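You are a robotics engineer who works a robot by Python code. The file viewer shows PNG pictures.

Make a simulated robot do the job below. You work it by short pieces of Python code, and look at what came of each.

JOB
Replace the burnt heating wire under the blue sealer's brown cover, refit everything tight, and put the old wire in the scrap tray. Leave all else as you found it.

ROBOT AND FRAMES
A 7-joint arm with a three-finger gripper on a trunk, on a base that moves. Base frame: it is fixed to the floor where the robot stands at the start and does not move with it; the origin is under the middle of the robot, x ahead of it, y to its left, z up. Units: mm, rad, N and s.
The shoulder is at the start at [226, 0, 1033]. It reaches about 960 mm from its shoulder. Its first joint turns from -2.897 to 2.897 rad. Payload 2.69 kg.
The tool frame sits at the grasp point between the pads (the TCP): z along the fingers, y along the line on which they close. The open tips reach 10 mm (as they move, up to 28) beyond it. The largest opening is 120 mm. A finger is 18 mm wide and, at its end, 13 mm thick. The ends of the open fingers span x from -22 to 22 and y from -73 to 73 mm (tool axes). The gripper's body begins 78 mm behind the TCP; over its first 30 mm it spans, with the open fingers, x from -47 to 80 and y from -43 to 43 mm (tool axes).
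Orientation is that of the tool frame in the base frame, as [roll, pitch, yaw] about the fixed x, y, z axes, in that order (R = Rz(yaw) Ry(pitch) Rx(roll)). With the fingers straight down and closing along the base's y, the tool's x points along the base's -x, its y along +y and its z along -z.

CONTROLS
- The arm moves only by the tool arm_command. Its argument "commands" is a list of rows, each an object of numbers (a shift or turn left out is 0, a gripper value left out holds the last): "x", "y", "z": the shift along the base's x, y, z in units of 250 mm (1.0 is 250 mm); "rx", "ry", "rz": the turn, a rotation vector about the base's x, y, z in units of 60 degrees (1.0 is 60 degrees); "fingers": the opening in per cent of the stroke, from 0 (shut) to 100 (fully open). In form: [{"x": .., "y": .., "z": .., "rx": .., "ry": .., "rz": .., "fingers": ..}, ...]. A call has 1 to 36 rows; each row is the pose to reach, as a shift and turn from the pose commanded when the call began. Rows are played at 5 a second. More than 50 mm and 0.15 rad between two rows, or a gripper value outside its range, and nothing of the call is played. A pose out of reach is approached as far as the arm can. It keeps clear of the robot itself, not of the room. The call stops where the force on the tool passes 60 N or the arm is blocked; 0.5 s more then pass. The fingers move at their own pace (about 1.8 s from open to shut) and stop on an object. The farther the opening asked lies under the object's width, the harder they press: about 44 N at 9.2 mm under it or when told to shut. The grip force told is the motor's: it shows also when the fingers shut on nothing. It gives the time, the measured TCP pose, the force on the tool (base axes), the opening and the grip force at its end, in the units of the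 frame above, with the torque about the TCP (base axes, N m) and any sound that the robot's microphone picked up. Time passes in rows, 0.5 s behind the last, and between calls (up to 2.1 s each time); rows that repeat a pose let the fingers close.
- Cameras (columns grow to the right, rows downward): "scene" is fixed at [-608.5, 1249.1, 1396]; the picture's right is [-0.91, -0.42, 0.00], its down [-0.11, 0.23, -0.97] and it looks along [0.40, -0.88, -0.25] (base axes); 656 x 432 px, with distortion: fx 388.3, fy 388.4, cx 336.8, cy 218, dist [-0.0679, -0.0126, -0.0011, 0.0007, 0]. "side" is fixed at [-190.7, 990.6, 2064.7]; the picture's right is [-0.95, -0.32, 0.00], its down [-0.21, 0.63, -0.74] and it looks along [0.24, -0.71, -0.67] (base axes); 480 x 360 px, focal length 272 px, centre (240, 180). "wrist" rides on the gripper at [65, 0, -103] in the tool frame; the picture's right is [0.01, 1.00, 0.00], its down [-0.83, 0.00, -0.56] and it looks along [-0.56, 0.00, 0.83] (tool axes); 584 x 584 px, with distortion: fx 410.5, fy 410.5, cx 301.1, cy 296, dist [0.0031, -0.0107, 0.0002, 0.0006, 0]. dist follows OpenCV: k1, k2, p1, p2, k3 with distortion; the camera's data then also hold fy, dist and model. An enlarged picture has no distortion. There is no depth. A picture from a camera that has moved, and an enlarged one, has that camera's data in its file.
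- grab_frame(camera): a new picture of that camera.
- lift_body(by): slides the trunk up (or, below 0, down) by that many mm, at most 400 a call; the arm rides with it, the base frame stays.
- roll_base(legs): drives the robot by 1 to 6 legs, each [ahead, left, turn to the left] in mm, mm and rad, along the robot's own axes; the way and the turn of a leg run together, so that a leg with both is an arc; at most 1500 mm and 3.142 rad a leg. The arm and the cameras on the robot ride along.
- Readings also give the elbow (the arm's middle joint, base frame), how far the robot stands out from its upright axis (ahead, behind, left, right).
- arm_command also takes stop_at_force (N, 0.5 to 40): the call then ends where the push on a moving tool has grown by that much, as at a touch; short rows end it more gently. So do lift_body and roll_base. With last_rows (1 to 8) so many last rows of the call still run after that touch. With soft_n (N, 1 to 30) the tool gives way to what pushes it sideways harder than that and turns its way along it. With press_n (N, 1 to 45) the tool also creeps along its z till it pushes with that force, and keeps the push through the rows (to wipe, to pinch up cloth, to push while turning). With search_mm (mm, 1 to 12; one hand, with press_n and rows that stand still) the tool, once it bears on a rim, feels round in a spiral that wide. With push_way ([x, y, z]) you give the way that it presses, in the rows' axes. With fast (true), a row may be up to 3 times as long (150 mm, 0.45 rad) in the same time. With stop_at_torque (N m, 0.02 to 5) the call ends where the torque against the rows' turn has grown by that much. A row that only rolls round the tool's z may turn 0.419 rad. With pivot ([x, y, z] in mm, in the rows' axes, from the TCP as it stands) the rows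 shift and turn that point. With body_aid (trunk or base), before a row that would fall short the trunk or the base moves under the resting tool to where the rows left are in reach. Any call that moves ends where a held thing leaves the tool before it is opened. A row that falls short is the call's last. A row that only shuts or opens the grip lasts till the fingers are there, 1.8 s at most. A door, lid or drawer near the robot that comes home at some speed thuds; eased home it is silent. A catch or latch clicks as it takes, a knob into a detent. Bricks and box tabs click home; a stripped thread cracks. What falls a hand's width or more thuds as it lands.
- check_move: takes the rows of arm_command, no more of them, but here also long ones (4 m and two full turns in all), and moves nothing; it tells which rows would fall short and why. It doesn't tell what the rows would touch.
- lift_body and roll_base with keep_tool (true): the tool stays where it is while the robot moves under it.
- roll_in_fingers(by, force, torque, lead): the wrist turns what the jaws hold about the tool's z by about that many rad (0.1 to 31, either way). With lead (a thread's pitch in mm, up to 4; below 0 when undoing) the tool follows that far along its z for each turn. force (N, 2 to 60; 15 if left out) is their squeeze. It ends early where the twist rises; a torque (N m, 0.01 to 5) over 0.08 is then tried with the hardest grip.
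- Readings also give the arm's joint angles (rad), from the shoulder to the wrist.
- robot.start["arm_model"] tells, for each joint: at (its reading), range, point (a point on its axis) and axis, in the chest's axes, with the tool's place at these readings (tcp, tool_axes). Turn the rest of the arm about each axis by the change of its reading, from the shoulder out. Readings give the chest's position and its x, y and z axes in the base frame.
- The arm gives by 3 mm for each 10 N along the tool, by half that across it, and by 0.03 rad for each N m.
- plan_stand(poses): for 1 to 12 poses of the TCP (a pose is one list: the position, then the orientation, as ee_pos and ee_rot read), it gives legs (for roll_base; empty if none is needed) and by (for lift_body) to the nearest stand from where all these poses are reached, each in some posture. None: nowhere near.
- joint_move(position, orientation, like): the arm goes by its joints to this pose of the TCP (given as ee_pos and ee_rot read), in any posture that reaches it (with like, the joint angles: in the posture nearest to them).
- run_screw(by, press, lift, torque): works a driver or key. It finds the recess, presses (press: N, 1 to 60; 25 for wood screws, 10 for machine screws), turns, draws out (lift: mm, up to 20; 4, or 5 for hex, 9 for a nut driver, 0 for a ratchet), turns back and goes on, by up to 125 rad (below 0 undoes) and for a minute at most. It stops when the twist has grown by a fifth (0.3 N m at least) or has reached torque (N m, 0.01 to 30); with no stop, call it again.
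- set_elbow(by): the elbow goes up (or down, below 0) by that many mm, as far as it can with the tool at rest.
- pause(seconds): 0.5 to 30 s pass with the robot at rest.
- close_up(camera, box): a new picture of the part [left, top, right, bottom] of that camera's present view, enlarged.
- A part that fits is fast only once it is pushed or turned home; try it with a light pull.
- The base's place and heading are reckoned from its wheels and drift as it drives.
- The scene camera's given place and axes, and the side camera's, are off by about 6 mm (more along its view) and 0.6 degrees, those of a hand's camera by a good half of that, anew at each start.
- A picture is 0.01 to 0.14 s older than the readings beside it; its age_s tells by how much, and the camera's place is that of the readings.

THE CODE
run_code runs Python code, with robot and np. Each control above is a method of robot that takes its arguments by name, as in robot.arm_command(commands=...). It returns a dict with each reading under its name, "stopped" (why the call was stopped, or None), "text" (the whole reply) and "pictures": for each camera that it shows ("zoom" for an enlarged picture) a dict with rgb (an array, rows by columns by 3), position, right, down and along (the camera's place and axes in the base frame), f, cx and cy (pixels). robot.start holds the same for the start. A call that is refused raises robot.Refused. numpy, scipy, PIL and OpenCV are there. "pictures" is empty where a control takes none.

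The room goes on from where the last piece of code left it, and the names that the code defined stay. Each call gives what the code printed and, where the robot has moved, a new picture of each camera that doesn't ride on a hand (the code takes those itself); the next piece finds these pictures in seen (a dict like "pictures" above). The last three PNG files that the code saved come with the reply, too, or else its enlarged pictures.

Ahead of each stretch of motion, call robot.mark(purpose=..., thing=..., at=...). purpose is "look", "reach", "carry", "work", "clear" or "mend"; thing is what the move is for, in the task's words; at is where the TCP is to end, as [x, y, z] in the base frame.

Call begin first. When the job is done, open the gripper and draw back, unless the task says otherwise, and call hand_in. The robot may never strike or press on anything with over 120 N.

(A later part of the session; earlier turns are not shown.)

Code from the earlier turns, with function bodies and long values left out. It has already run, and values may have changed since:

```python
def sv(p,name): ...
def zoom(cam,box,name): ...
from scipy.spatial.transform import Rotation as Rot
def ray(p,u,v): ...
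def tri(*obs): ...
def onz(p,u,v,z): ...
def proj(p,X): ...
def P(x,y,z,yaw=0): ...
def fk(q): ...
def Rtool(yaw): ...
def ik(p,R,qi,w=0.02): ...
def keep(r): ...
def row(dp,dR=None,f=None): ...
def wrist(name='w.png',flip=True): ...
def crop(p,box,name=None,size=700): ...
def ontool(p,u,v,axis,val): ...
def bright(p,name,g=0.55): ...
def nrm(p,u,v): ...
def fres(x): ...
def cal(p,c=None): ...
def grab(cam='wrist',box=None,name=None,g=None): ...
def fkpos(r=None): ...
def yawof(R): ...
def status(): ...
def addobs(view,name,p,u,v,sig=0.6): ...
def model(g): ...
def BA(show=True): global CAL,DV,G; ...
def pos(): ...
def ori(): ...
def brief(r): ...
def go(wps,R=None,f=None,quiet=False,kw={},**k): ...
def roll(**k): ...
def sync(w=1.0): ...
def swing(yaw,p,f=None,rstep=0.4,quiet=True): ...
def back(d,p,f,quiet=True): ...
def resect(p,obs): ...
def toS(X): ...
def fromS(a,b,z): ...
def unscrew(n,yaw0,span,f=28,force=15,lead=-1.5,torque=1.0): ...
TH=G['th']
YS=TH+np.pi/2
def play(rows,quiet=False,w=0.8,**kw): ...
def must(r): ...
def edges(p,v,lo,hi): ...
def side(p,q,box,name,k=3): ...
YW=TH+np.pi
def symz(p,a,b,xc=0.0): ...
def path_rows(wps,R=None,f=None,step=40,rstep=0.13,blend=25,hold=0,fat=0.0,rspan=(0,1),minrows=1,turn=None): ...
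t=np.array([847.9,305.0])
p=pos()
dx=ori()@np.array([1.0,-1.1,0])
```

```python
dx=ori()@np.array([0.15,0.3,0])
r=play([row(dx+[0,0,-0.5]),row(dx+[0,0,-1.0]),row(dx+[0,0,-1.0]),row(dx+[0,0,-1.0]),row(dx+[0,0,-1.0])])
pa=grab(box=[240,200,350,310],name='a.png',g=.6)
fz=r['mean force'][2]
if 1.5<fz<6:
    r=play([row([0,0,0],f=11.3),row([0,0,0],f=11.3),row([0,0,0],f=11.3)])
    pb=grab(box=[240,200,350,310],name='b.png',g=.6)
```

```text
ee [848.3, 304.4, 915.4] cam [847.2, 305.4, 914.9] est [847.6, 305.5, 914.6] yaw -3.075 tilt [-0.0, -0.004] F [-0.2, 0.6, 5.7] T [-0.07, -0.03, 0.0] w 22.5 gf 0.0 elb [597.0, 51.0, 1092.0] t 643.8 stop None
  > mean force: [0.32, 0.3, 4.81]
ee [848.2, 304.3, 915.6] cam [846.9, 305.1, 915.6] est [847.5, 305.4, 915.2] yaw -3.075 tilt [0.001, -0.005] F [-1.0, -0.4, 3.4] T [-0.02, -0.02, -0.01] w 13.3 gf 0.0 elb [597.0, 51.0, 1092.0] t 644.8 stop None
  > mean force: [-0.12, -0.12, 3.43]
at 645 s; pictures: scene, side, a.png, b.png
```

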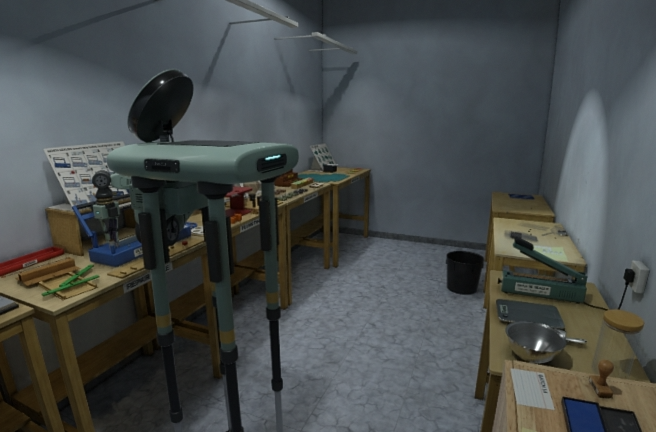

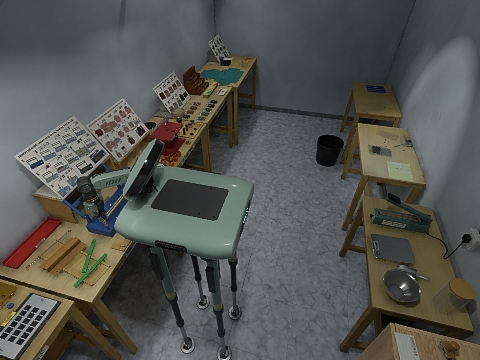

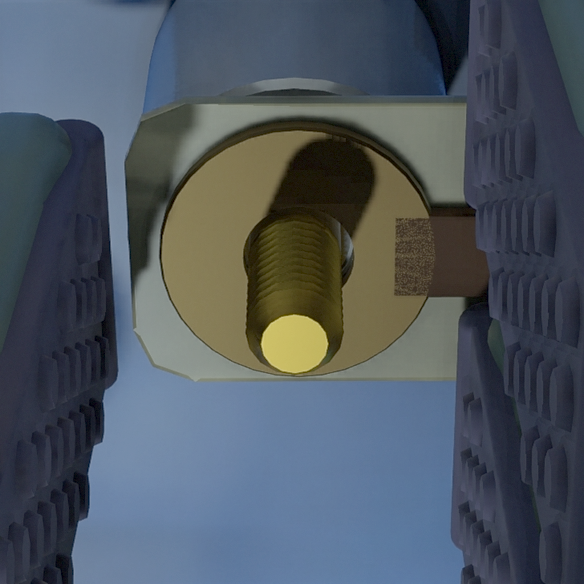

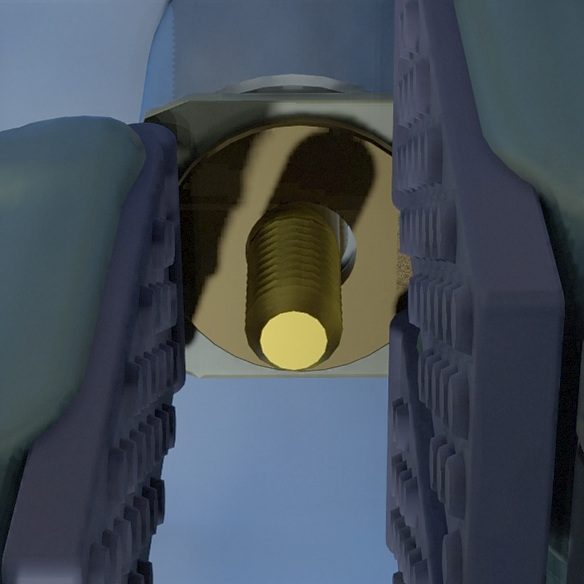

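```python
t=np.array([848.4,305.1]); p=pos()
r=must(go([[p[0],p[1],920],[t[0],t[1],920],[t[0],t[1],918.5]],Rtool(YS),f=16.3,fat=0.2,step=20,rstep=0.145,rspan=(0.3,0.9),hold=2,blend=1,turn=-1))
pa=grab(box=[240,200,350,310],name='a.png',g=.6)
```

```text
ee [848.8, 304.4, 917.1] cam [848.7, 304.5, 917.2] est [848.6, 304.6, 917.3] yaw 1.637 tilt [0.002, 0.001] F [0.7, -0.1, -0.6] T [-0.03, 0.0, -0.05] w 19.6 gf 0.0 elb [582.0, 57.0, 1139.0] t 650.1 stop None
  > mean force: [0.2, -0.01, 0.07]
at 650 s; pictures: scene, side, a.png
```

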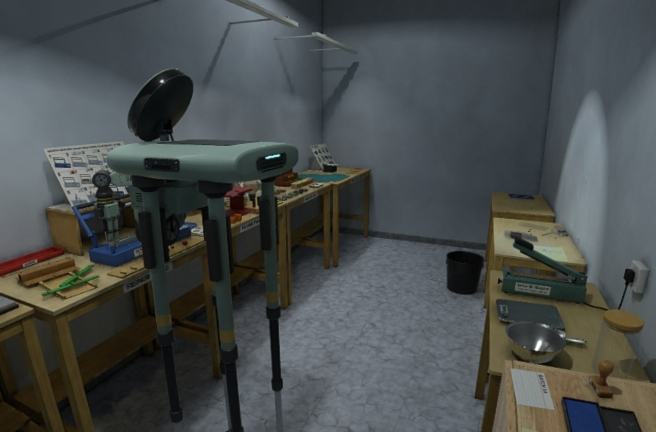

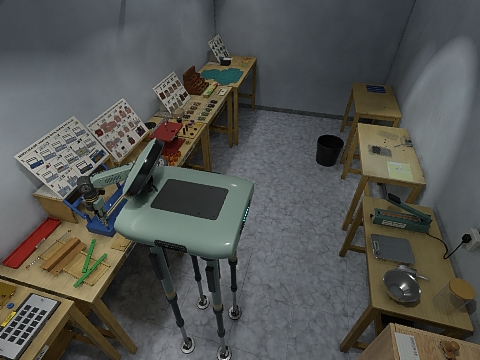

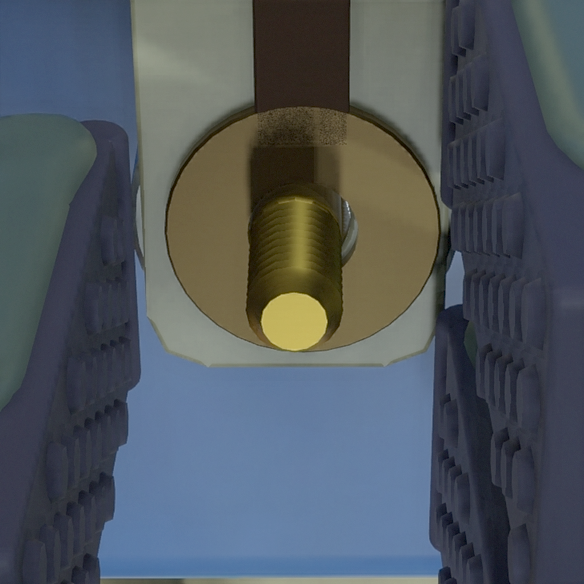

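```python
dx=ori()@np.array([0.5,-0.9,0])
r=play([row(dx),row(dx+[0,0,-0.8]),row(dx+[0,0,-1.8]),row(dx+[0,0,-2.7]),row(dx+[0,0,-3.0]),row(dx+[0,0,-3.0]),row(dx+[0,0,-3.0]),row(dx+[0,0,-3.0])])
pa=grab(box=[240,200,350,310],name='a.png',g=.6)
```

```text
ee [849.8, 305.6, 914.3] cam [850.2, 305.4, 914.4] est [849.8, 305.0, 914.3] yaw 1.637 tilt [0.003, 0.0] F [0.4, 0.3, 2.6] T [-0.04, 0.02, 0.04] w 19.4 gf 0.1 elb [582.0, 58.0, 1142.0] t 651.8 stop None
  > mean force: [0.01, 0.04, 2.76]
at 652 s; pictures: scene, side, a.png
```

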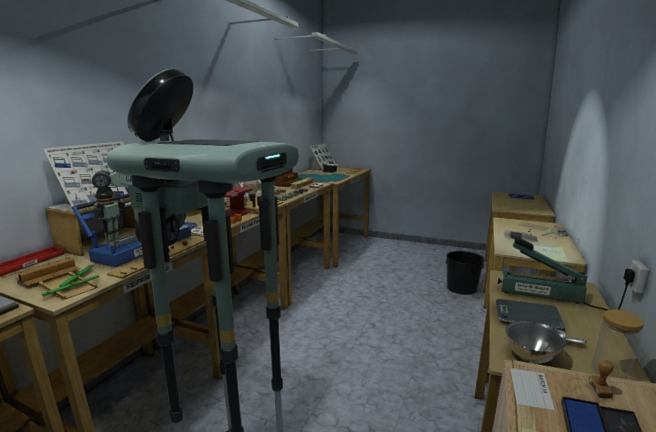

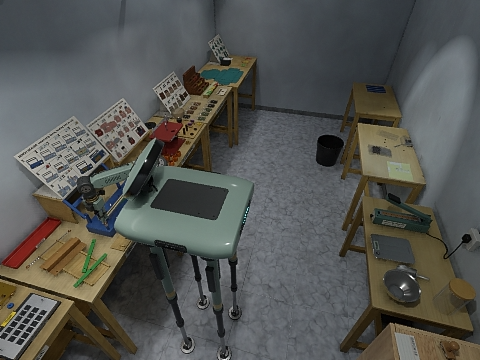

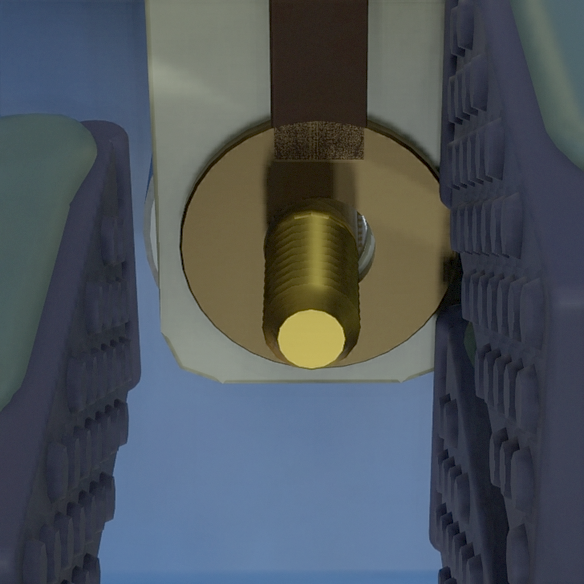

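```python
dx=ori()@np.array([0.6,0.8,0])
r=play([row(dx*.3,f=11.3),row(dx,f=11.3),row(dx,f=11.3),row(dx,f=11.3)])
pb=grab(box=[240,200,350,310],name='b.png',g=.6)
```

```text
ee [848.6, 303.3, 914.7] cam [848.7, 303.9, 915.0] est [848.7, 303.7, 914.6] yaw 1.637 tilt [0.004, 0.002] F [1.7, 1.2, 5.0] T [0.01, -0.04, 0.03] w 12.9 gf 0.1 elb [584.0, 60.0, 1143.0] t 653.0 stop None
  > mean force: [1.12, 1.14, 4.19]
at 653 s; pictures: scene, side, b.png
```

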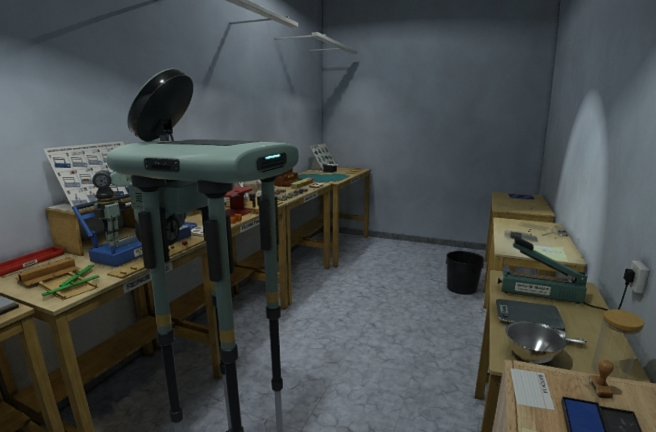

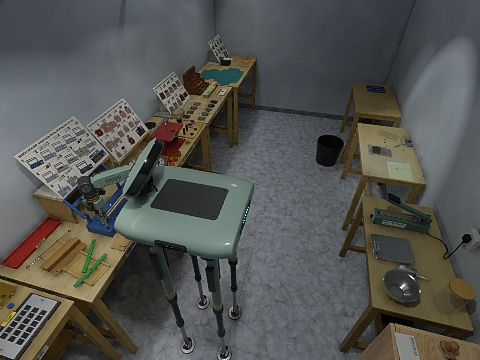

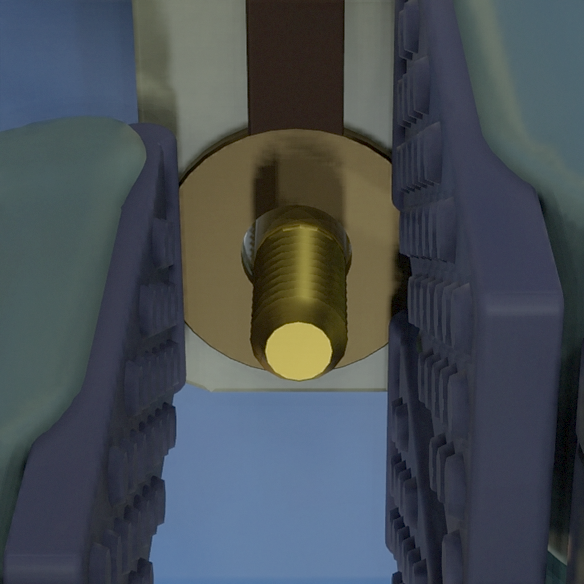

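```python
dx=ori()@np.array([-6.0,0.3,0])
r=must(play([row([0,0,1.5]),row([0,0,3],f=15.4),row(dx*.5+[0,0,3.3],f=15.4),row(dx+[0,0,3.3],f=15.4),row(dx+[0,0,3.0]),row(dx+[0,0,3.0]),row(dx+[0,0,3.0])]))
pa=grab(box=[240,180,350,290],name='a.png',g=.6)
```

```text
ee [848.6, 309.0, 917.1] cam [849.8, 308.9, 917.8] est [848.8, 309.1, 917.4] yaw 1.636 tilt [0.005, 0.002] F [-0.1, 0.0, 0.2] T [0.0, -0.03, 0.02] w 18.4 gf 0.1 elb [588.0, 59.0, 1146.0] t 654.5 stop None
  > mean force: [-0.11, 0.27, 0.37]
at 655 s; pictures: scene, side, a.png
```

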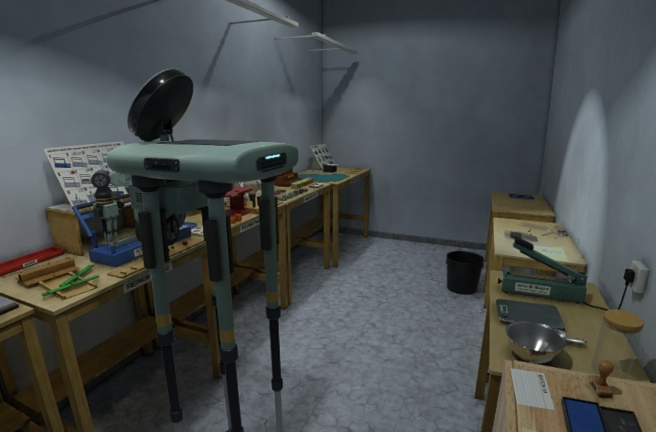

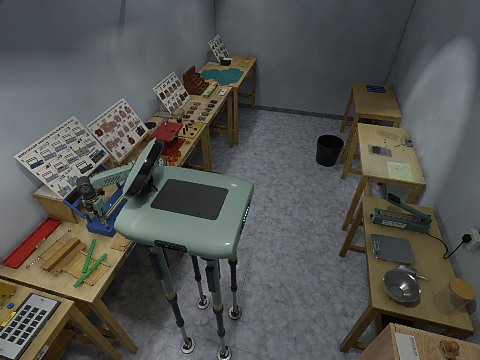

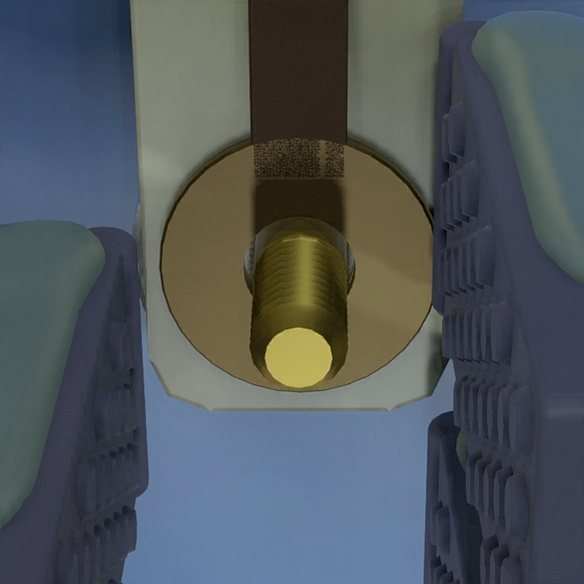

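```python
dx=ori()@np.array([-0.3,0.75,0])
r=play([row(dx),row(dx+[0,0,-0.6]),row(dx+[0,0,-1.3]),row(dx+[0,0,-1.3]),row(dx+[0,0,-1.3])])
pa=grab(box=[240,180,350,290],name='a.png',g=.6)
```

```text
ee [846.9, 309.9, 917.3] cam [847.1, 310.5, 917.1] est [847.3, 309.7, 916.7] yaw 1.636 tilt [0.006, 0.002] F [0.4, 0.9, -0.3] T [-0.01, -0.03, 0.01] w 18.4 gf 0.0 elb [587.0, 60.0, 1141.0] t 655.6 stop None
  > mean force: [0.13, -0.08, 0.19]
at 656 s; pictures: scene, side, a.png
```

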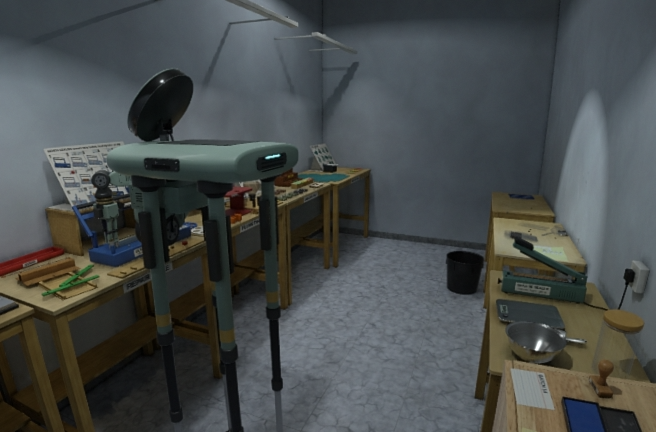

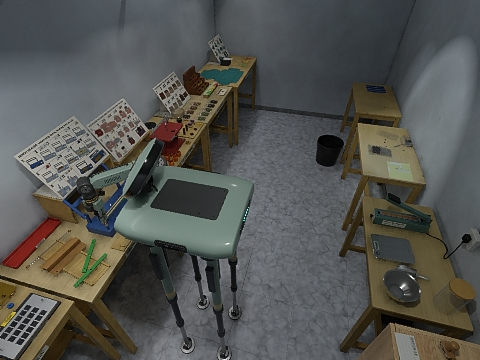

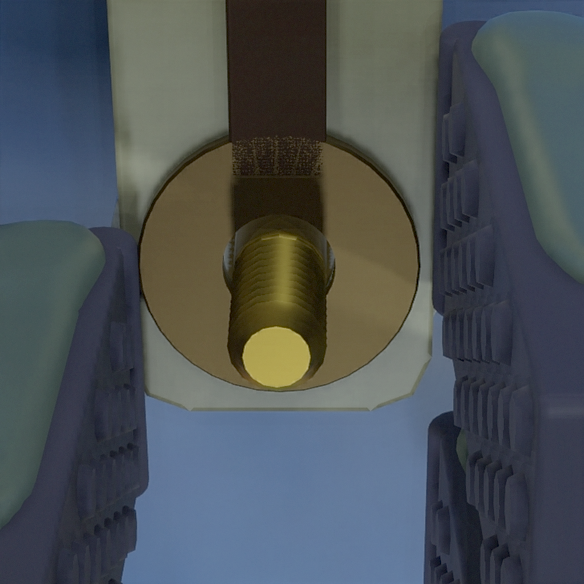

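```python
dx=ori()@np.array([0,-0.25,0])
r=play([row(dx+[0,0,-0.6]),row(dx+[0,0,-1.3]),row(dx+[0,0,-2.0]),row(dx+[0,0,-2.6]),row(dx+[0,0,-2.6]),row(dx+[0,0,-2.6]),row(dx+[0,0,-2.6])])
pa=grab(box=[240,180,350,290],name='a.png',g=.6)
```

```text
ee [848.3, 309.8, 913.9] cam [848.3, 309.6, 915.1] est [847.8, 309.5, 914.2] yaw 1.636 tilt [0.006, 0.002] F [0.6, 0.4, 2.9] T [0.0, -0.03, 0.01] w 18.4 gf 0.0 elb [582.0, 60.0, 1143.0] t 657.1 stop None
  > mean force: [0.65, 0.76, 2.34]
at 657 s; pictures: scene, side, a.png
```

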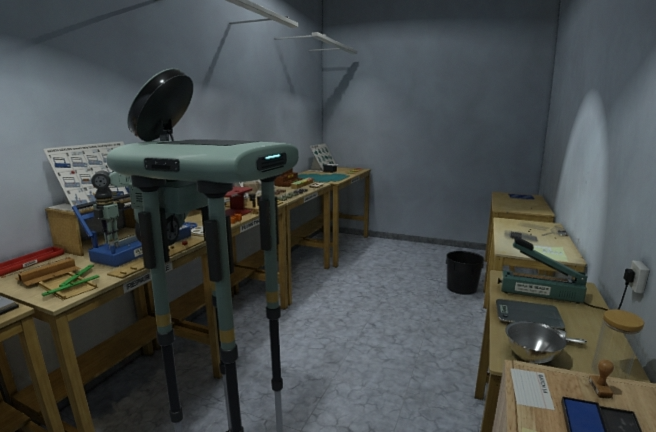

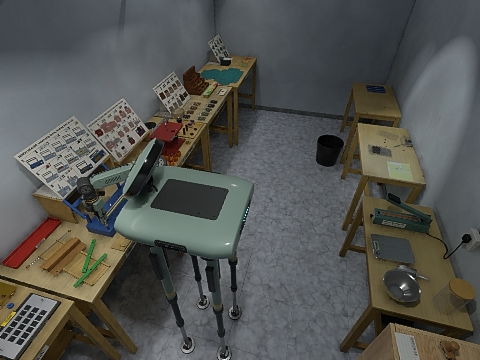

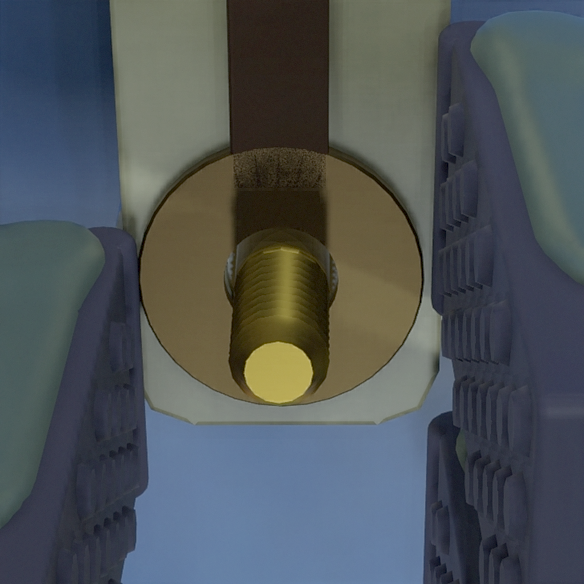

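```python
dx=ori()@np.array([0,-0.2,0])
r=play([row(dx),row(dx),row(dx,f=12.7),row(dx,f=12.7),row(dx,f=12.7)])
pb=grab(box=[240,180,350,290],name='b.png',g=.6)
```

```text
ee [848.1, 309.8, 914.1] cam [847.4, 310.0, 914.5] est [847.8, 309.7, 914.3] yaw 1.637 tilt [0.006, 0.002] F [0.1, 0.3, 4.5] T [0.0, -0.05, 0.03] w 17.7 gf 5.6 elb [582.0, 60.0, 1143.0] t 658.4 stop None
  > mean force: [0.32, 0.28, 3.67]
at 658 s; pictures: scene, side, b.png
```

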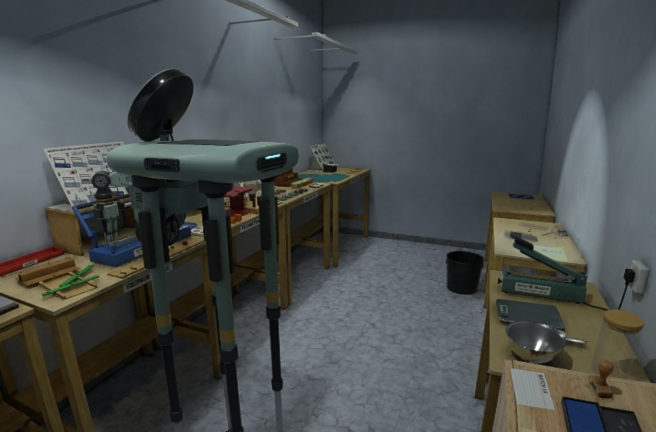

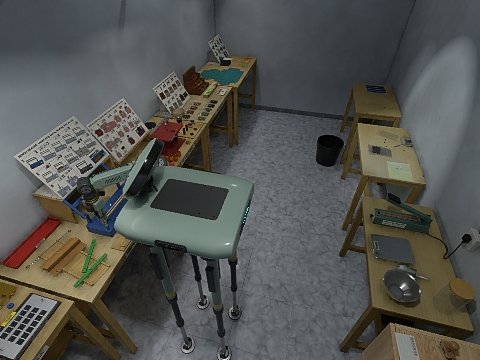

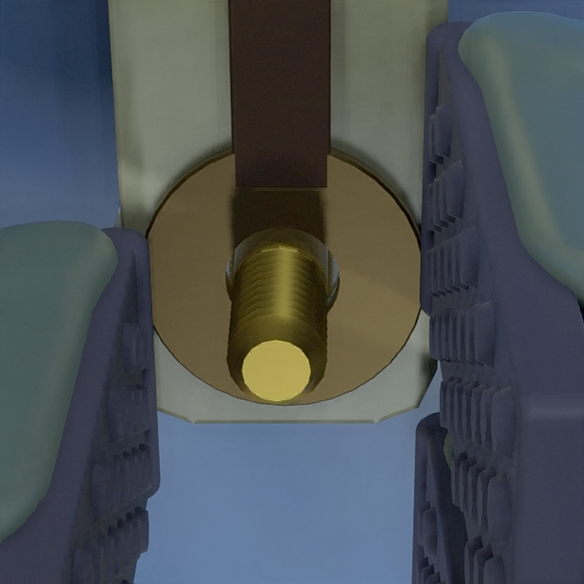

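```python
r=play([row([0,0,z]) for z in (0.7,1.4,2.2,3.2,4.2,4.2,4.2)])
pb=grab(box=[240,180,350,290],name='b.png',g=.6)
```

```text
ee [847.4, 309.2, 915.3] cam [847.2, 310.3, 915.7] est [847.4, 309.6, 915.2] yaw 1.637 tilt [0.006, 0.0] F [-0.1, 0.1, -0.6] T [0.0, -0.03, -0.01] w 18.6 gf 0.0 elb [586.0, 59.0, 1141.0] t 659.6 stop stopped in row 4: the held thing left the tool; the commanded pose is now the measured one
  > stopped in row 4: the held thing left the tool; the commanded pose is now the measured one
at 660 s; pictures: scene, side, b.png
```

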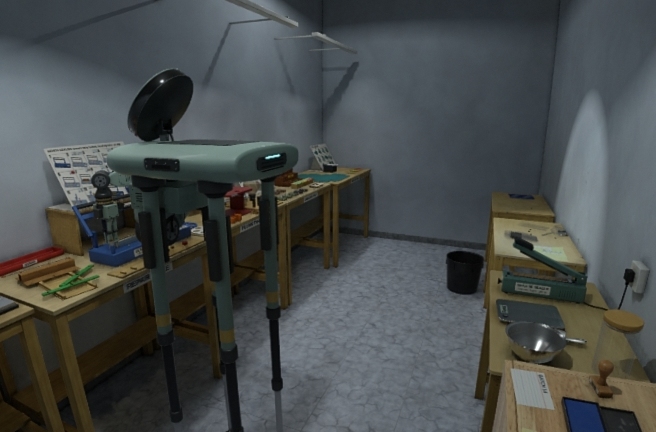

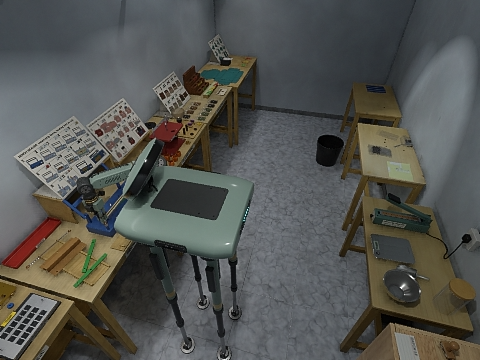

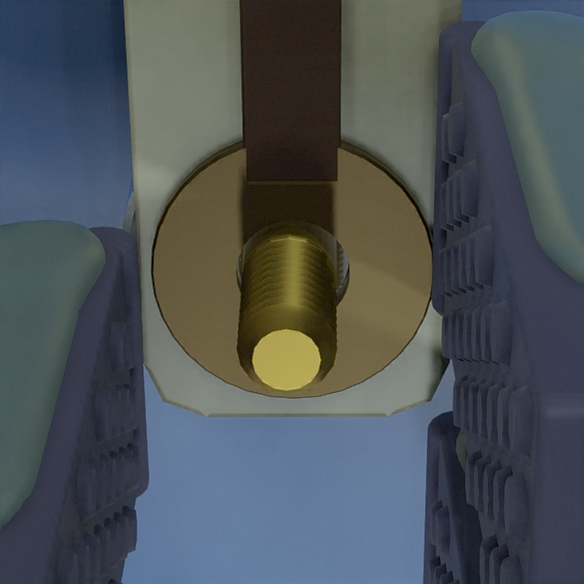

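```python
print(r['text'])
r=keep(robot.pause(seconds=0.5)); print(r['gripper_width'],r['gripper_force'],r['mean force'])
print([k for k in dir(robot) if not k.startswith('_')])
```

```text
clock: 659.6
ee_pos: [847.4, 309.2, 915.3]
ee_rot: [-3.135, 0.0, -1.506]
contact_force: [-0.1, 0.1, -0.6]
ft_torque: [0.0, -0.03, -0.01]
gripper_width: 18.6
gripper_force: 0.0
joint angles: [1.391, 1.908, -1.365, 2.138, 1.96, -1.552, -0.782]
elbow: [585.6, 58.8, 1140.8]
joints allow a turn about the tool's z of: [0.524, -2.269]
trunk travel left (down, up): [-594.0, 20.0]
robot x, y, heading: [241.7, 361.6, 0.076]
stands out: [651.0, 306.0, 306.0, 402.0]
chest position: [367.1, 368.9, 1016.0]
chest axes: [[0.9971, 0.0757, 0.0], [-0.0757, 0.9971, 0.0], [0.0, 0.0, 1.0]]
stopped in row 4: the held thing left the tool; the commanded pose is now the measured one
15.2 0.0 [-0.05, 0.37, 0.29]
['Refused', 'start']
at 660 s; pictures: scene, side
```

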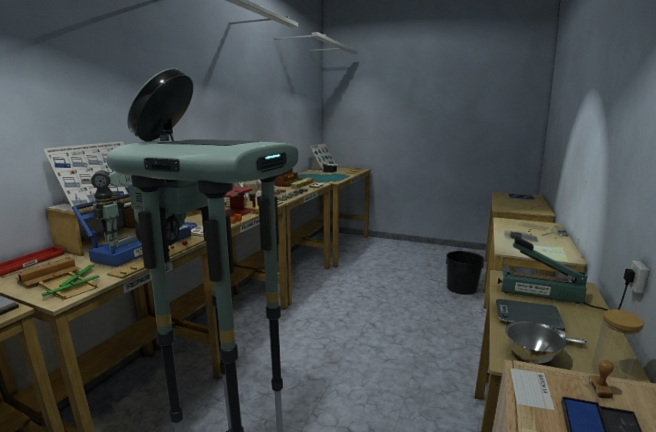

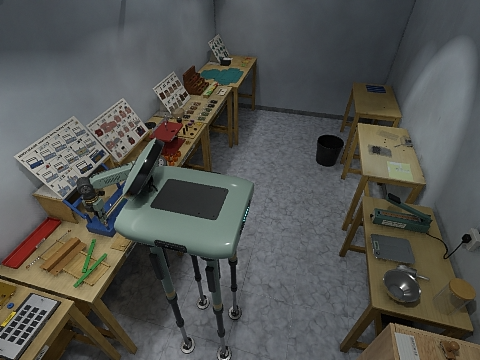

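```python
sync(1.0)
dy=ori()@np.array([0,-2.2,0])
r=must(play([row([0,0,0.8],f=16.7),row([0,0,0.8],f=16.7),row([0,0,-0.3]),row([0,0,-0.9]),row(dy*.5+[0,0,-0.9]),row(dy+[0,0,-0.9]),row(dy+[0,0,-0.9]),row(dy+[0,0,-0.9])]))
pb=grab(box=[240,180,350,290],name='b.png',g=.6)
```

```text
ee [848.5, 310.1, 914.9] cam [849.8, 311.9, 914.3] est [849.5, 310.6, 914.7] yaw 1.637 tilt [0.005, 0.0] F [-1.2, -0.2, 1.2] T [-0.02, 0.04, 0.0] w 20.5 gf 0.9 elb [588.0, 61.0, 1142.0] t 661.9 stop None
  > mean force: [-0.3, -0.35, 1.18]
at 662 s; pictures: scene, side, b.png
```

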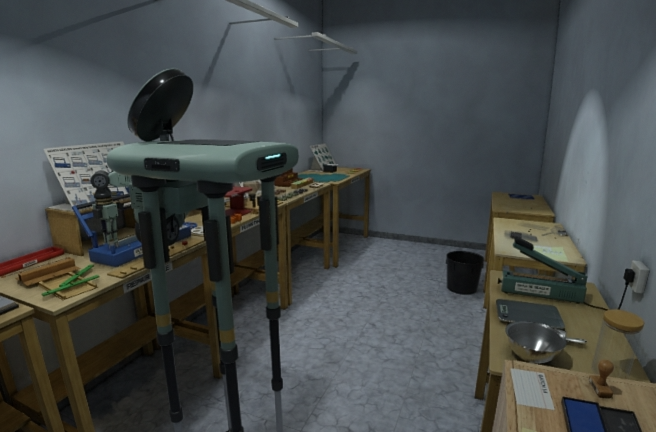

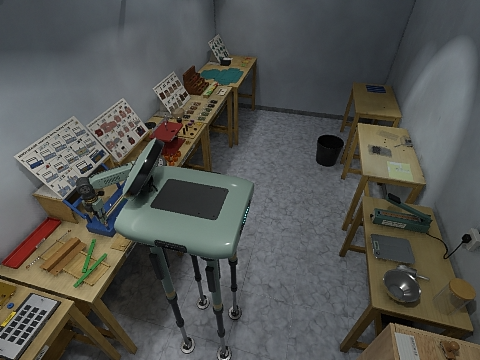

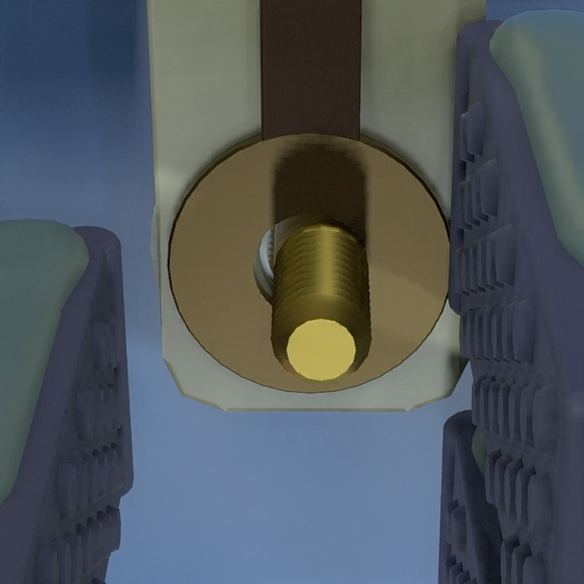

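```python
d=ontool(pb,321,350,2,pos()[2]-900); SL=pos()+ori()@d; print(d,SL, 'cream corner',ontool(pb,162,350,2,27.3),ontool(pb,183,394,2,27.3),ontool(pb,226,410,2,27.3))
SL=np.array([847.8,305.0,900])
PHI=0.245; Rg=Rtool(YS-PHI)
t=SL+Rg@np.array([2.0,-0.5,0]); p=pos(); print(t)
robot.mark(purpose='mend',thing='cream strip with the burnt wire on it: grip its left end',at=[*t[:2].round(0),909])
r=must(go([[p[0]-0.8,p[1],917.5],[t[0],t[1],918]],Rg,f=26,fat=0.25,step=2.5,rstep=0.1,rspan=(0.3,1),blend=1,hold=2))
pa=grab(box=[220,170,370,320],name='a.png',g=.6)
```

```text
[ 7.2  2.2 14.7] [847.87228241 303.3225619  899.94313632] cream corner [ 0.8 -8.  27.3] [-2.4 -6.7 27.3] [-3.6 -4.  27.3]
[847.93573039 302.94292021 900.        ]
ee [847.9, 301.7, 918.0] cam [847.6, 302.3, 916.7] est [847.8, 301.8, 917.2] yaw 1.393 tilt [0.001, -0.001] F [-0.5, 0.7, 0.3] T [0.02, 0.01, 0.01] w 31.1 gf 0.0 elb [582.0, 57.0, 1135.0] t 663.5 stop None
  > mean force: [0.29, -0.18, -0.28]
at 664 s; pictures: scene, side, a.png
```

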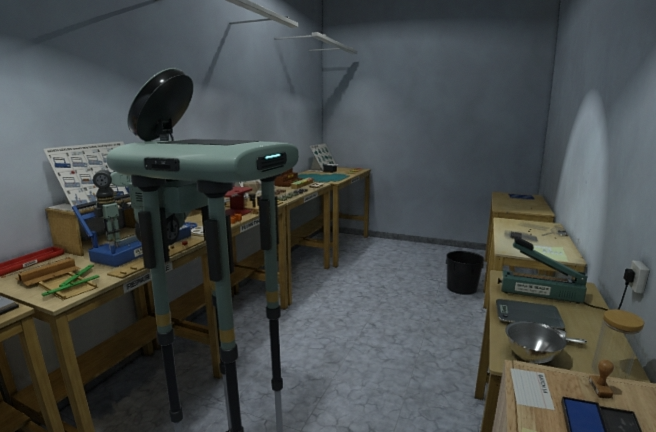

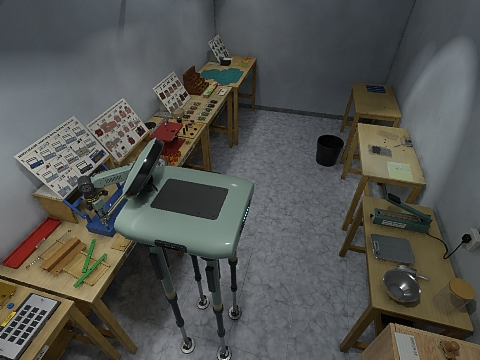

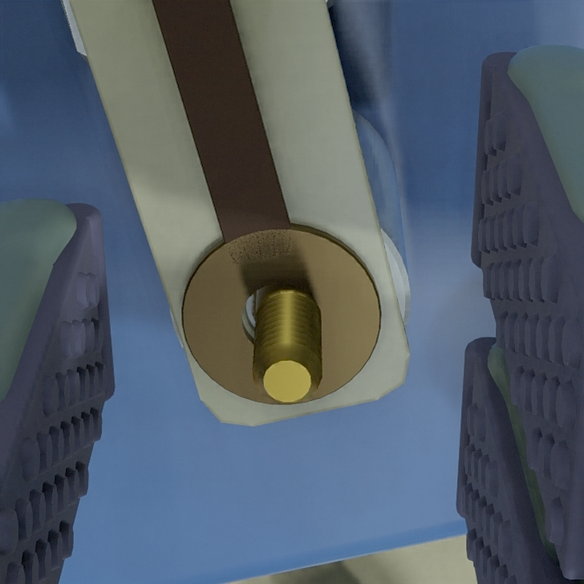

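```python
zc=pos()[2]-887.7
print('stud',ontool(pa,287,381,2,pos()[2]-900),'corner',ontool(pa,409,355,2,zc),ontool(pa,406,385,2,zc),'left edge',ontool(pa,143,215,2,zc),ontool(pa,197,385,2,zc),'post',ontool(pa,410,295,2,zc+1.5),'bar',ontool(pa,80,52,2,zc+1.5))
p=pos()
r=must(go([[p[0],p[1],909.3]],step=2,kw=dict(stop_at_force=3)))
pb=grab(box=[220,170,370,320],name='a.png',g=.6)
```

```text
stud [-2.   0.  17.2] corner [-6.4 11.  29.5] [-9.6 10.8 29.5] left edge [  7.4 -12.5  29.5] [-9.5 -8.5 29.5] post [-1.1 11.  31. ] bar [ 21.3 -16.9  31. ]
ee [848.1, 301.8, 911.0] cam [848.0, 302.5, 908.5] est [848.0, 301.8, 909.4] yaw 1.394 tilt [0.001, -0.001] F [0.8, 0.8, 0.5] T [-0.03, -0.03, 0.03] w 31.1 gf 0.0 elb [587.0, 52.0, 1128.0] t 664.8 stop None
at 665 s; pictures: scene, side, a.png
```

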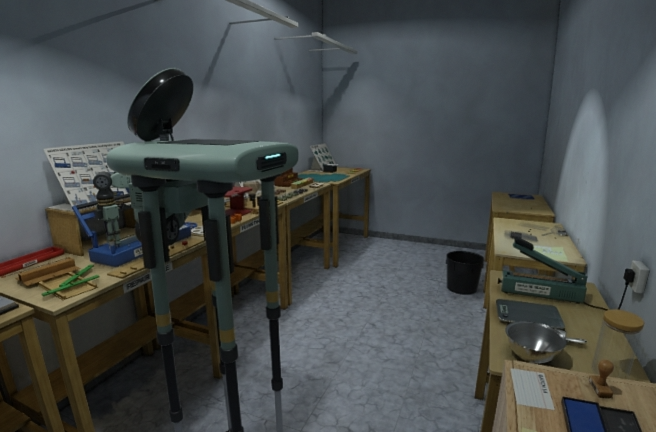

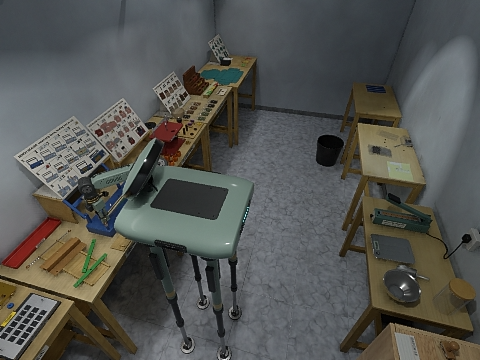

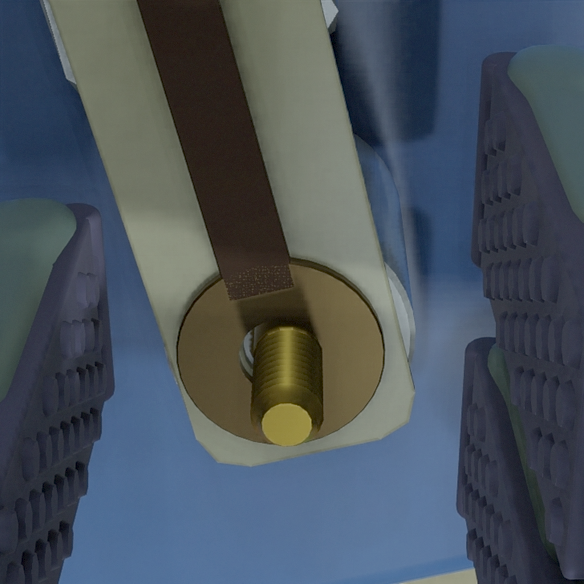

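```python
SR=np.array([864.4,54.9,887.2]); ua=np.array([np.cos(TH),np.sin(TH),0]); ub=np.array([-np.sin(TH),np.cos(TH),0])
dy=ori()@np.array([0,-0.5,0])
r=play([row(dy),row(dy,f=15.8),row(dy,f=15.8),row(dy,f=15.8)])
pa=grab(box=[220,170,370,320],name='a.png',g=.6)
CR=dict(p0=pos(),R0=ori(),h=0.0,a=0.0,roll=0.0)
def cream_pose(h,a,roll):
    Rr=Rot.from_rotvec([0,0,-a/250.7])*Rot.from_rotvec(ua*h/250.7)*Rot.from_rotvec(ub*roll)
    piv=SR+ua*10*np.sign(roll)*0
    lift=np.array([0,0,0.0])
    return piv+Rr.apply(CR['p0']-piv)+lift, Rr.as_matrix()@CR['R0']
def cream_rows(states,hold=0):
    pA,RA=cream_pose(CR['h'],CR['a'],CR['roll']); rows=[]
    for s_ in states:
        pB,RB=cream_pose(*s_); rows.append(row(pB-pA,Rot.from_matrix(RB@RA.T).as_rotvec()))
    return rows+[dict(rows[-1]) for _ in range(hold)]
def cream_go(h=None,a=None,roll=None,n=3,hold=2,**kw):
    s0=np.array([CR['h'],CR['a'],CR['roll']]); s1=np.array([CR['h'] if h is None else h,CR['a'] if a is None else a,CR['roll'] if roll is None else roll])
    r=play(cream_rows([s0+(s1-s0)*k/n for k in range(1,n+1)],hold),**kw)
    if r['stopped'] is None: CR['h'],CR['a'],CR['roll']=s1
    return r
if r['gripper_force']>8:
    r=cream_go(h=5,n=4)
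    pb=grab(box=[220,170,370,320],name='b.png',g=.6)
    s1=grab('scene',[100,228,140,255],'c.png',.6)
```

```text
ee [849.1, 303.4, 909.1] cam [849.2, 302.7, 910.0] est [848.8, 302.4, 909.3] yaw 1.4 tilt [0.003, -0.001] F [1.0, 0.5, -0.2] T [0.01, -0.01, 0.29] w 23.9 gf 19.8 elb [586.0, 56.0, 1128.0] t 666.1 stop None
  > mean force: [0.87, 0.34, 0.22]
ee [849.1, 302.6, 914.3] cam [848.4, 301.6, 914.5] est [848.8, 301.8, 914.0] yaw 1.403 tilt [-0.004, 0.019] F [0.2, 0.3, -0.8] T [0.05, -0.01, 0.28] w 23.9 gf 19.6 elb [583.0, 51.0, 1128.0] t 667.4 stop None
  > mean force: [-0.22, 0.1, -0.92]
at 667 s; pictures: scene, side, a.png, b.png, c.png
```

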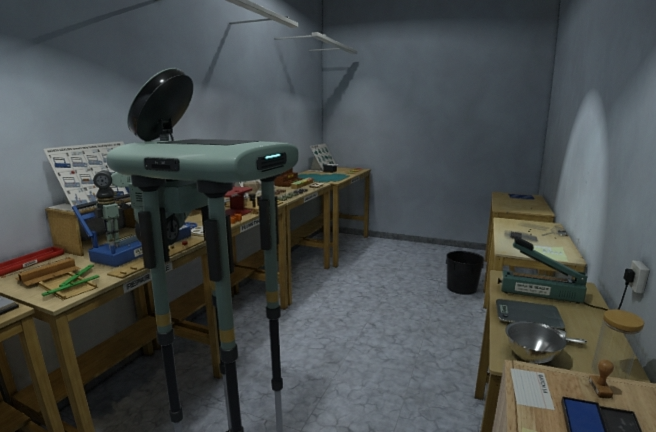

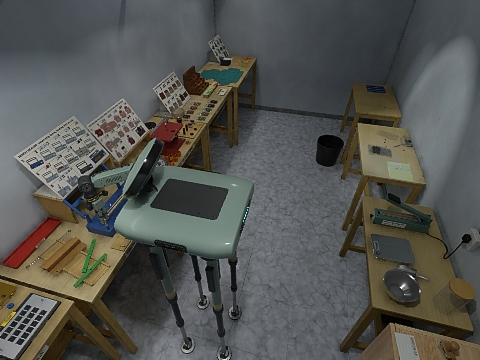

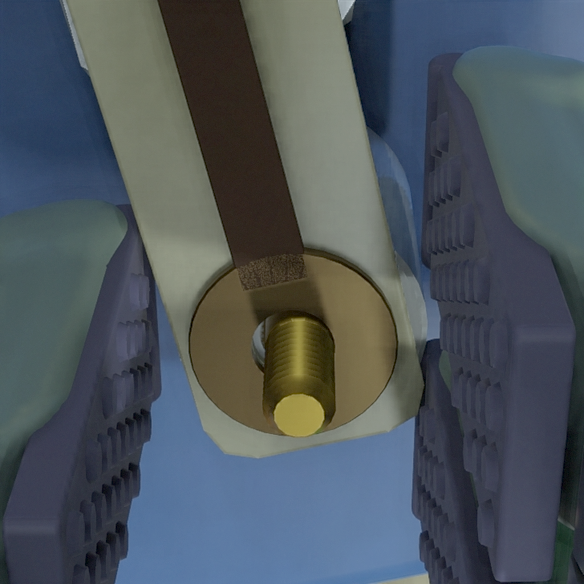

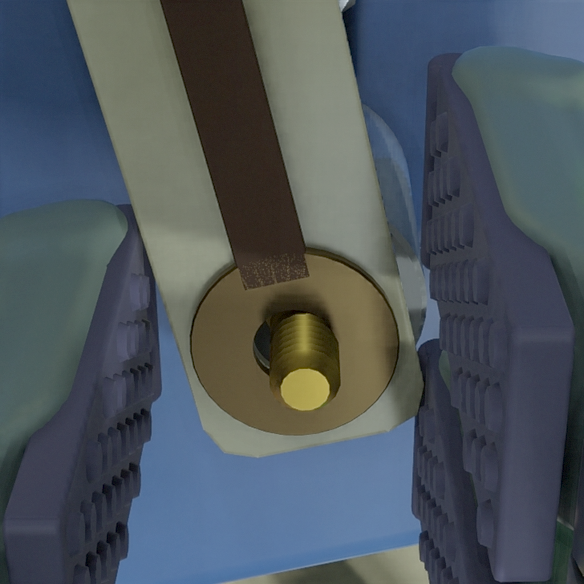

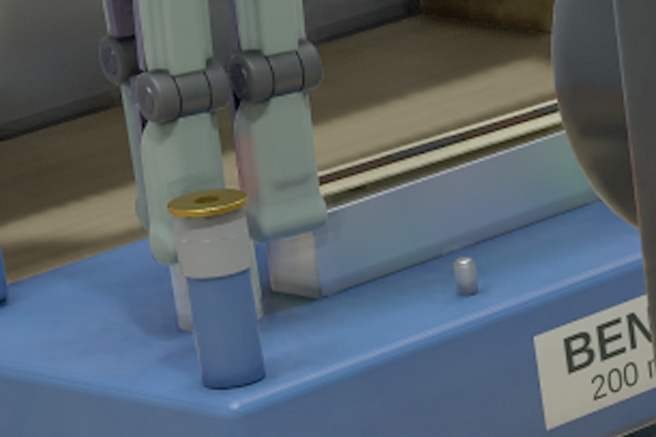

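```python
print(robot.check_move(commands=cream_rows([(12,0,0),(20,0,0),(20,0,.11),(20,0,.22),(20,0,.33),(20,0,.43)]))['text'])
r=must(cream_go(h=20,n=6,hold=0))
pa=grab(box=[220,170,370,320],name='a.png',g=.6)
r=must(cream_go(roll=0.33,n=5,hold=2))
pb=grab(box=[220,170,370,320],name='b.png',g=.6)
s1=grab('scene',[95,215,150,255],'c.png',.6)
```

```text
every row is in reach
ee [851.0, 300.0, 930.9] cam [849.6, 300.2, 929.9] est [850.0, 299.8, 929.8] yaw 1.401 tilt [-0.007, 0.081] F [0.9, 2.3, 0.4] T [0.03, -0.05, 0.28] w 23.9 gf 19.8 elb [577.0, 46.0, 1120.0] t 669.0 stop None
ee [857.2, 300.7, 928.4] cam [857.4, 301.1, 927.7] est [857.1, 300.5, 927.8] yaw 1.412 tilt [-0.33, 0.055] F [0.4, -0.1, -0.4] T [0.15, -0.04, 0.26] w 23.9 gf 19.7 elb [641.0, 81.0, 1127.0] t 670.6 stop None
  > mean force: [1.44, 0.19, -0.54]
at 671 s; pictures: scene, side, a.png, b.png, c.png
```

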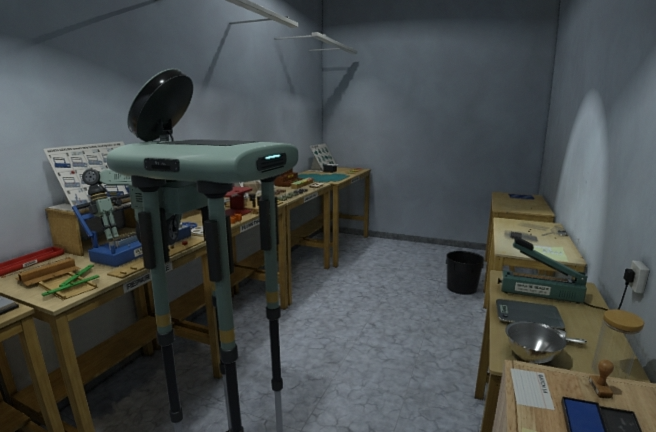

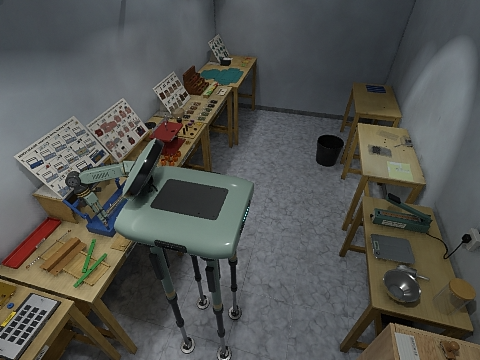

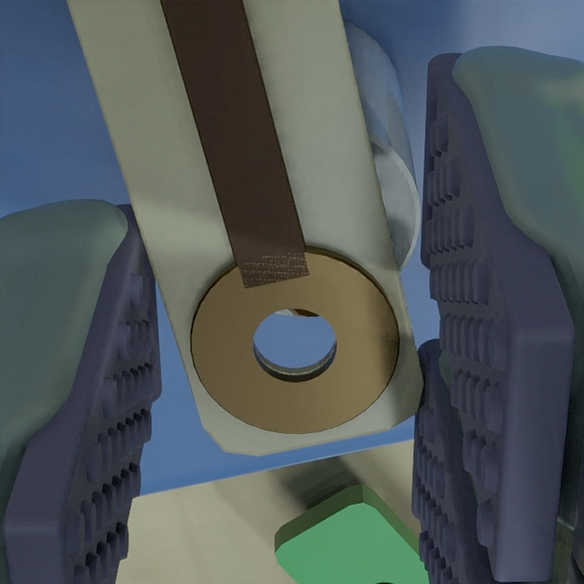

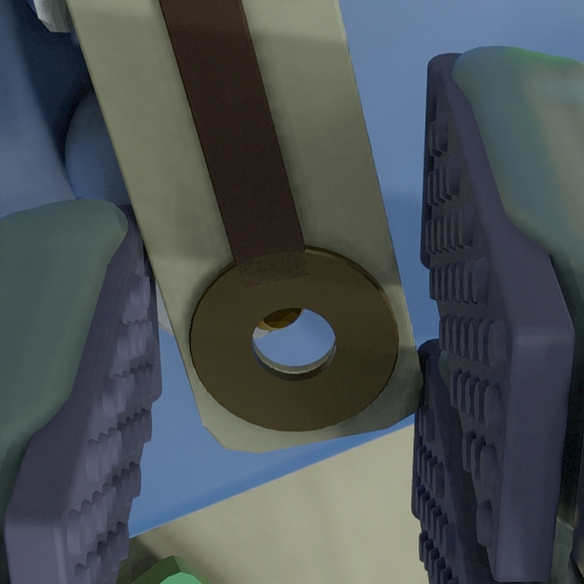

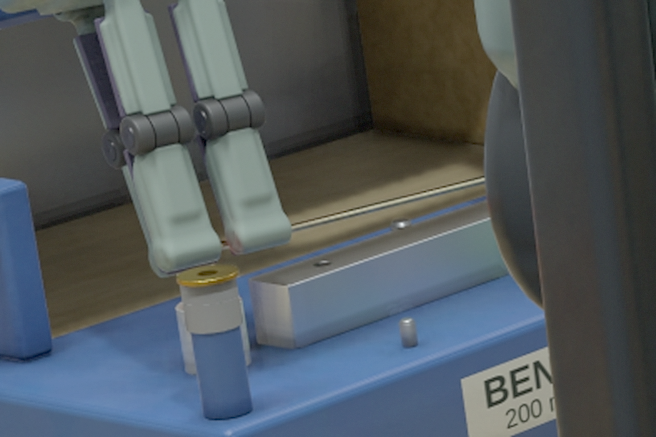

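```python
r=must(cream_go(roll=0.40,n=2,hold=3)); print('T about strip',np.array(r['ft_torque'])@ub)
pa=grab(box=[220,170,370,320],name='a.png',g=.6)
if abs(np.array(r['ft_torque'])@ub)<0.11:
    r=must(cream_go(roll=0.46,n=2,hold=3)); print('T about strip',np.array(r['ft_torque'])@ub)
    pb=grab(box=[220,170,370,320],name='b.png',g=.6)
```

```text
ee [857.9, 299.6, 927.6] cam [856.8, 301.2, 927.5] est [857.5, 300.5, 927.3] yaw 1.421 tilt [-0.391, 0.048] F [1.0, -0.1, 0.0] T [0.11, -0.06, 0.29] w 23.5 gf 18.9 elb [651.0, 85.0, 1126.0] t 671.6 stop None
  > mean force: [1.32, 0.04, -0.52]
T about strip -0.06711435341818911
ee [858.5, 301.5, 926.4] cam [859.4, 301.6, 926.7] est [858.8, 301.0, 926.5] yaw 1.424 tilt [-0.445, 0.042] F [0.5, 0.4, -0.4] T [0.14, -0.05, 0.34] w 23.5 gf 19.5 elb [660.0, 92.0, 1123.0] t 672.7 stop None
  > mean force: [1.42, -0.15, -0.31]
T about strip -0.05911187076278332
at 673 s; pictures: scene, side, a.png, b.png
```

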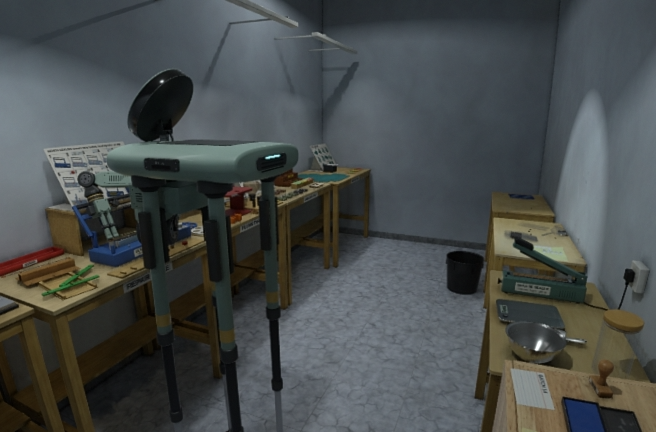

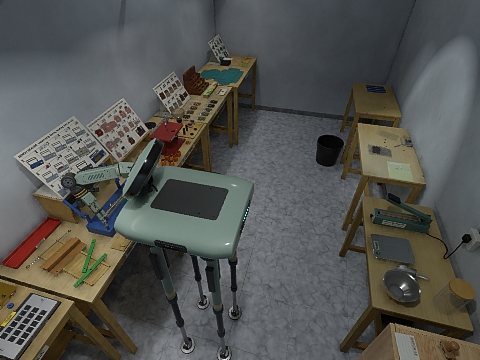

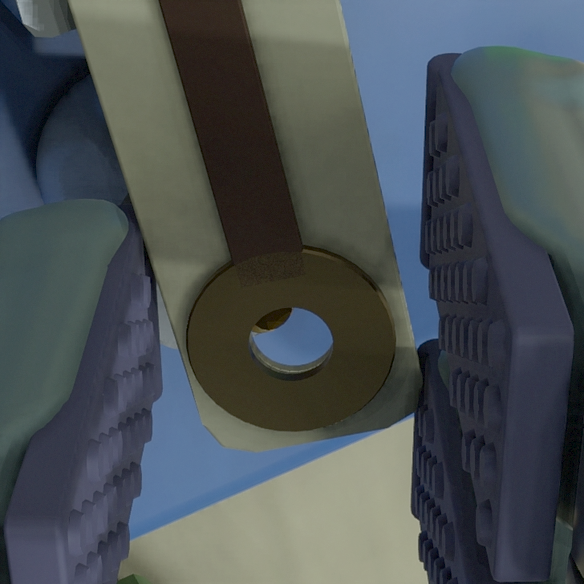

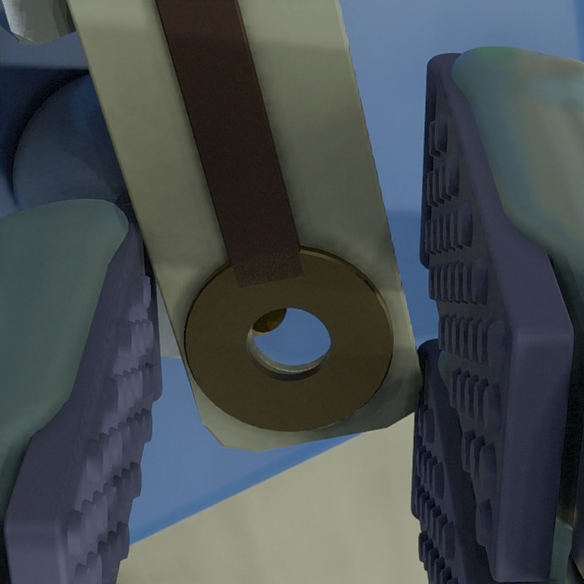

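```python
st=[(20,6,.46),(21,-1,.46),(20,6,.46),(21,-1,.46),(20,6,.46),(21,-1,.46),(20,0,.46)]
r=must(play(cream_rows(st,2))); print('T about strip',np.array(r['ft_torque'])@ub)
pb=grab(box=[220,170,370,320],name='b.png',g=.6)
```

```text
ee [859.4, 301.1, 928.0] cam [858.4, 301.3, 928.3] est [858.9, 300.8, 927.6] yaw 1.422 tilt [-0.443, 0.046] F [0.7, 3.6, -0.2] T [0.15, -0.02, 0.22] w 23.5 gf 18.9 elb [662.0, 91.0, 1126.0] t 674.6 stop None
  > mean force: [0.81, 2.83, -0.53]
T about strip -0.0298356069384268
at 675 s; pictures: scene, side, b.png
```

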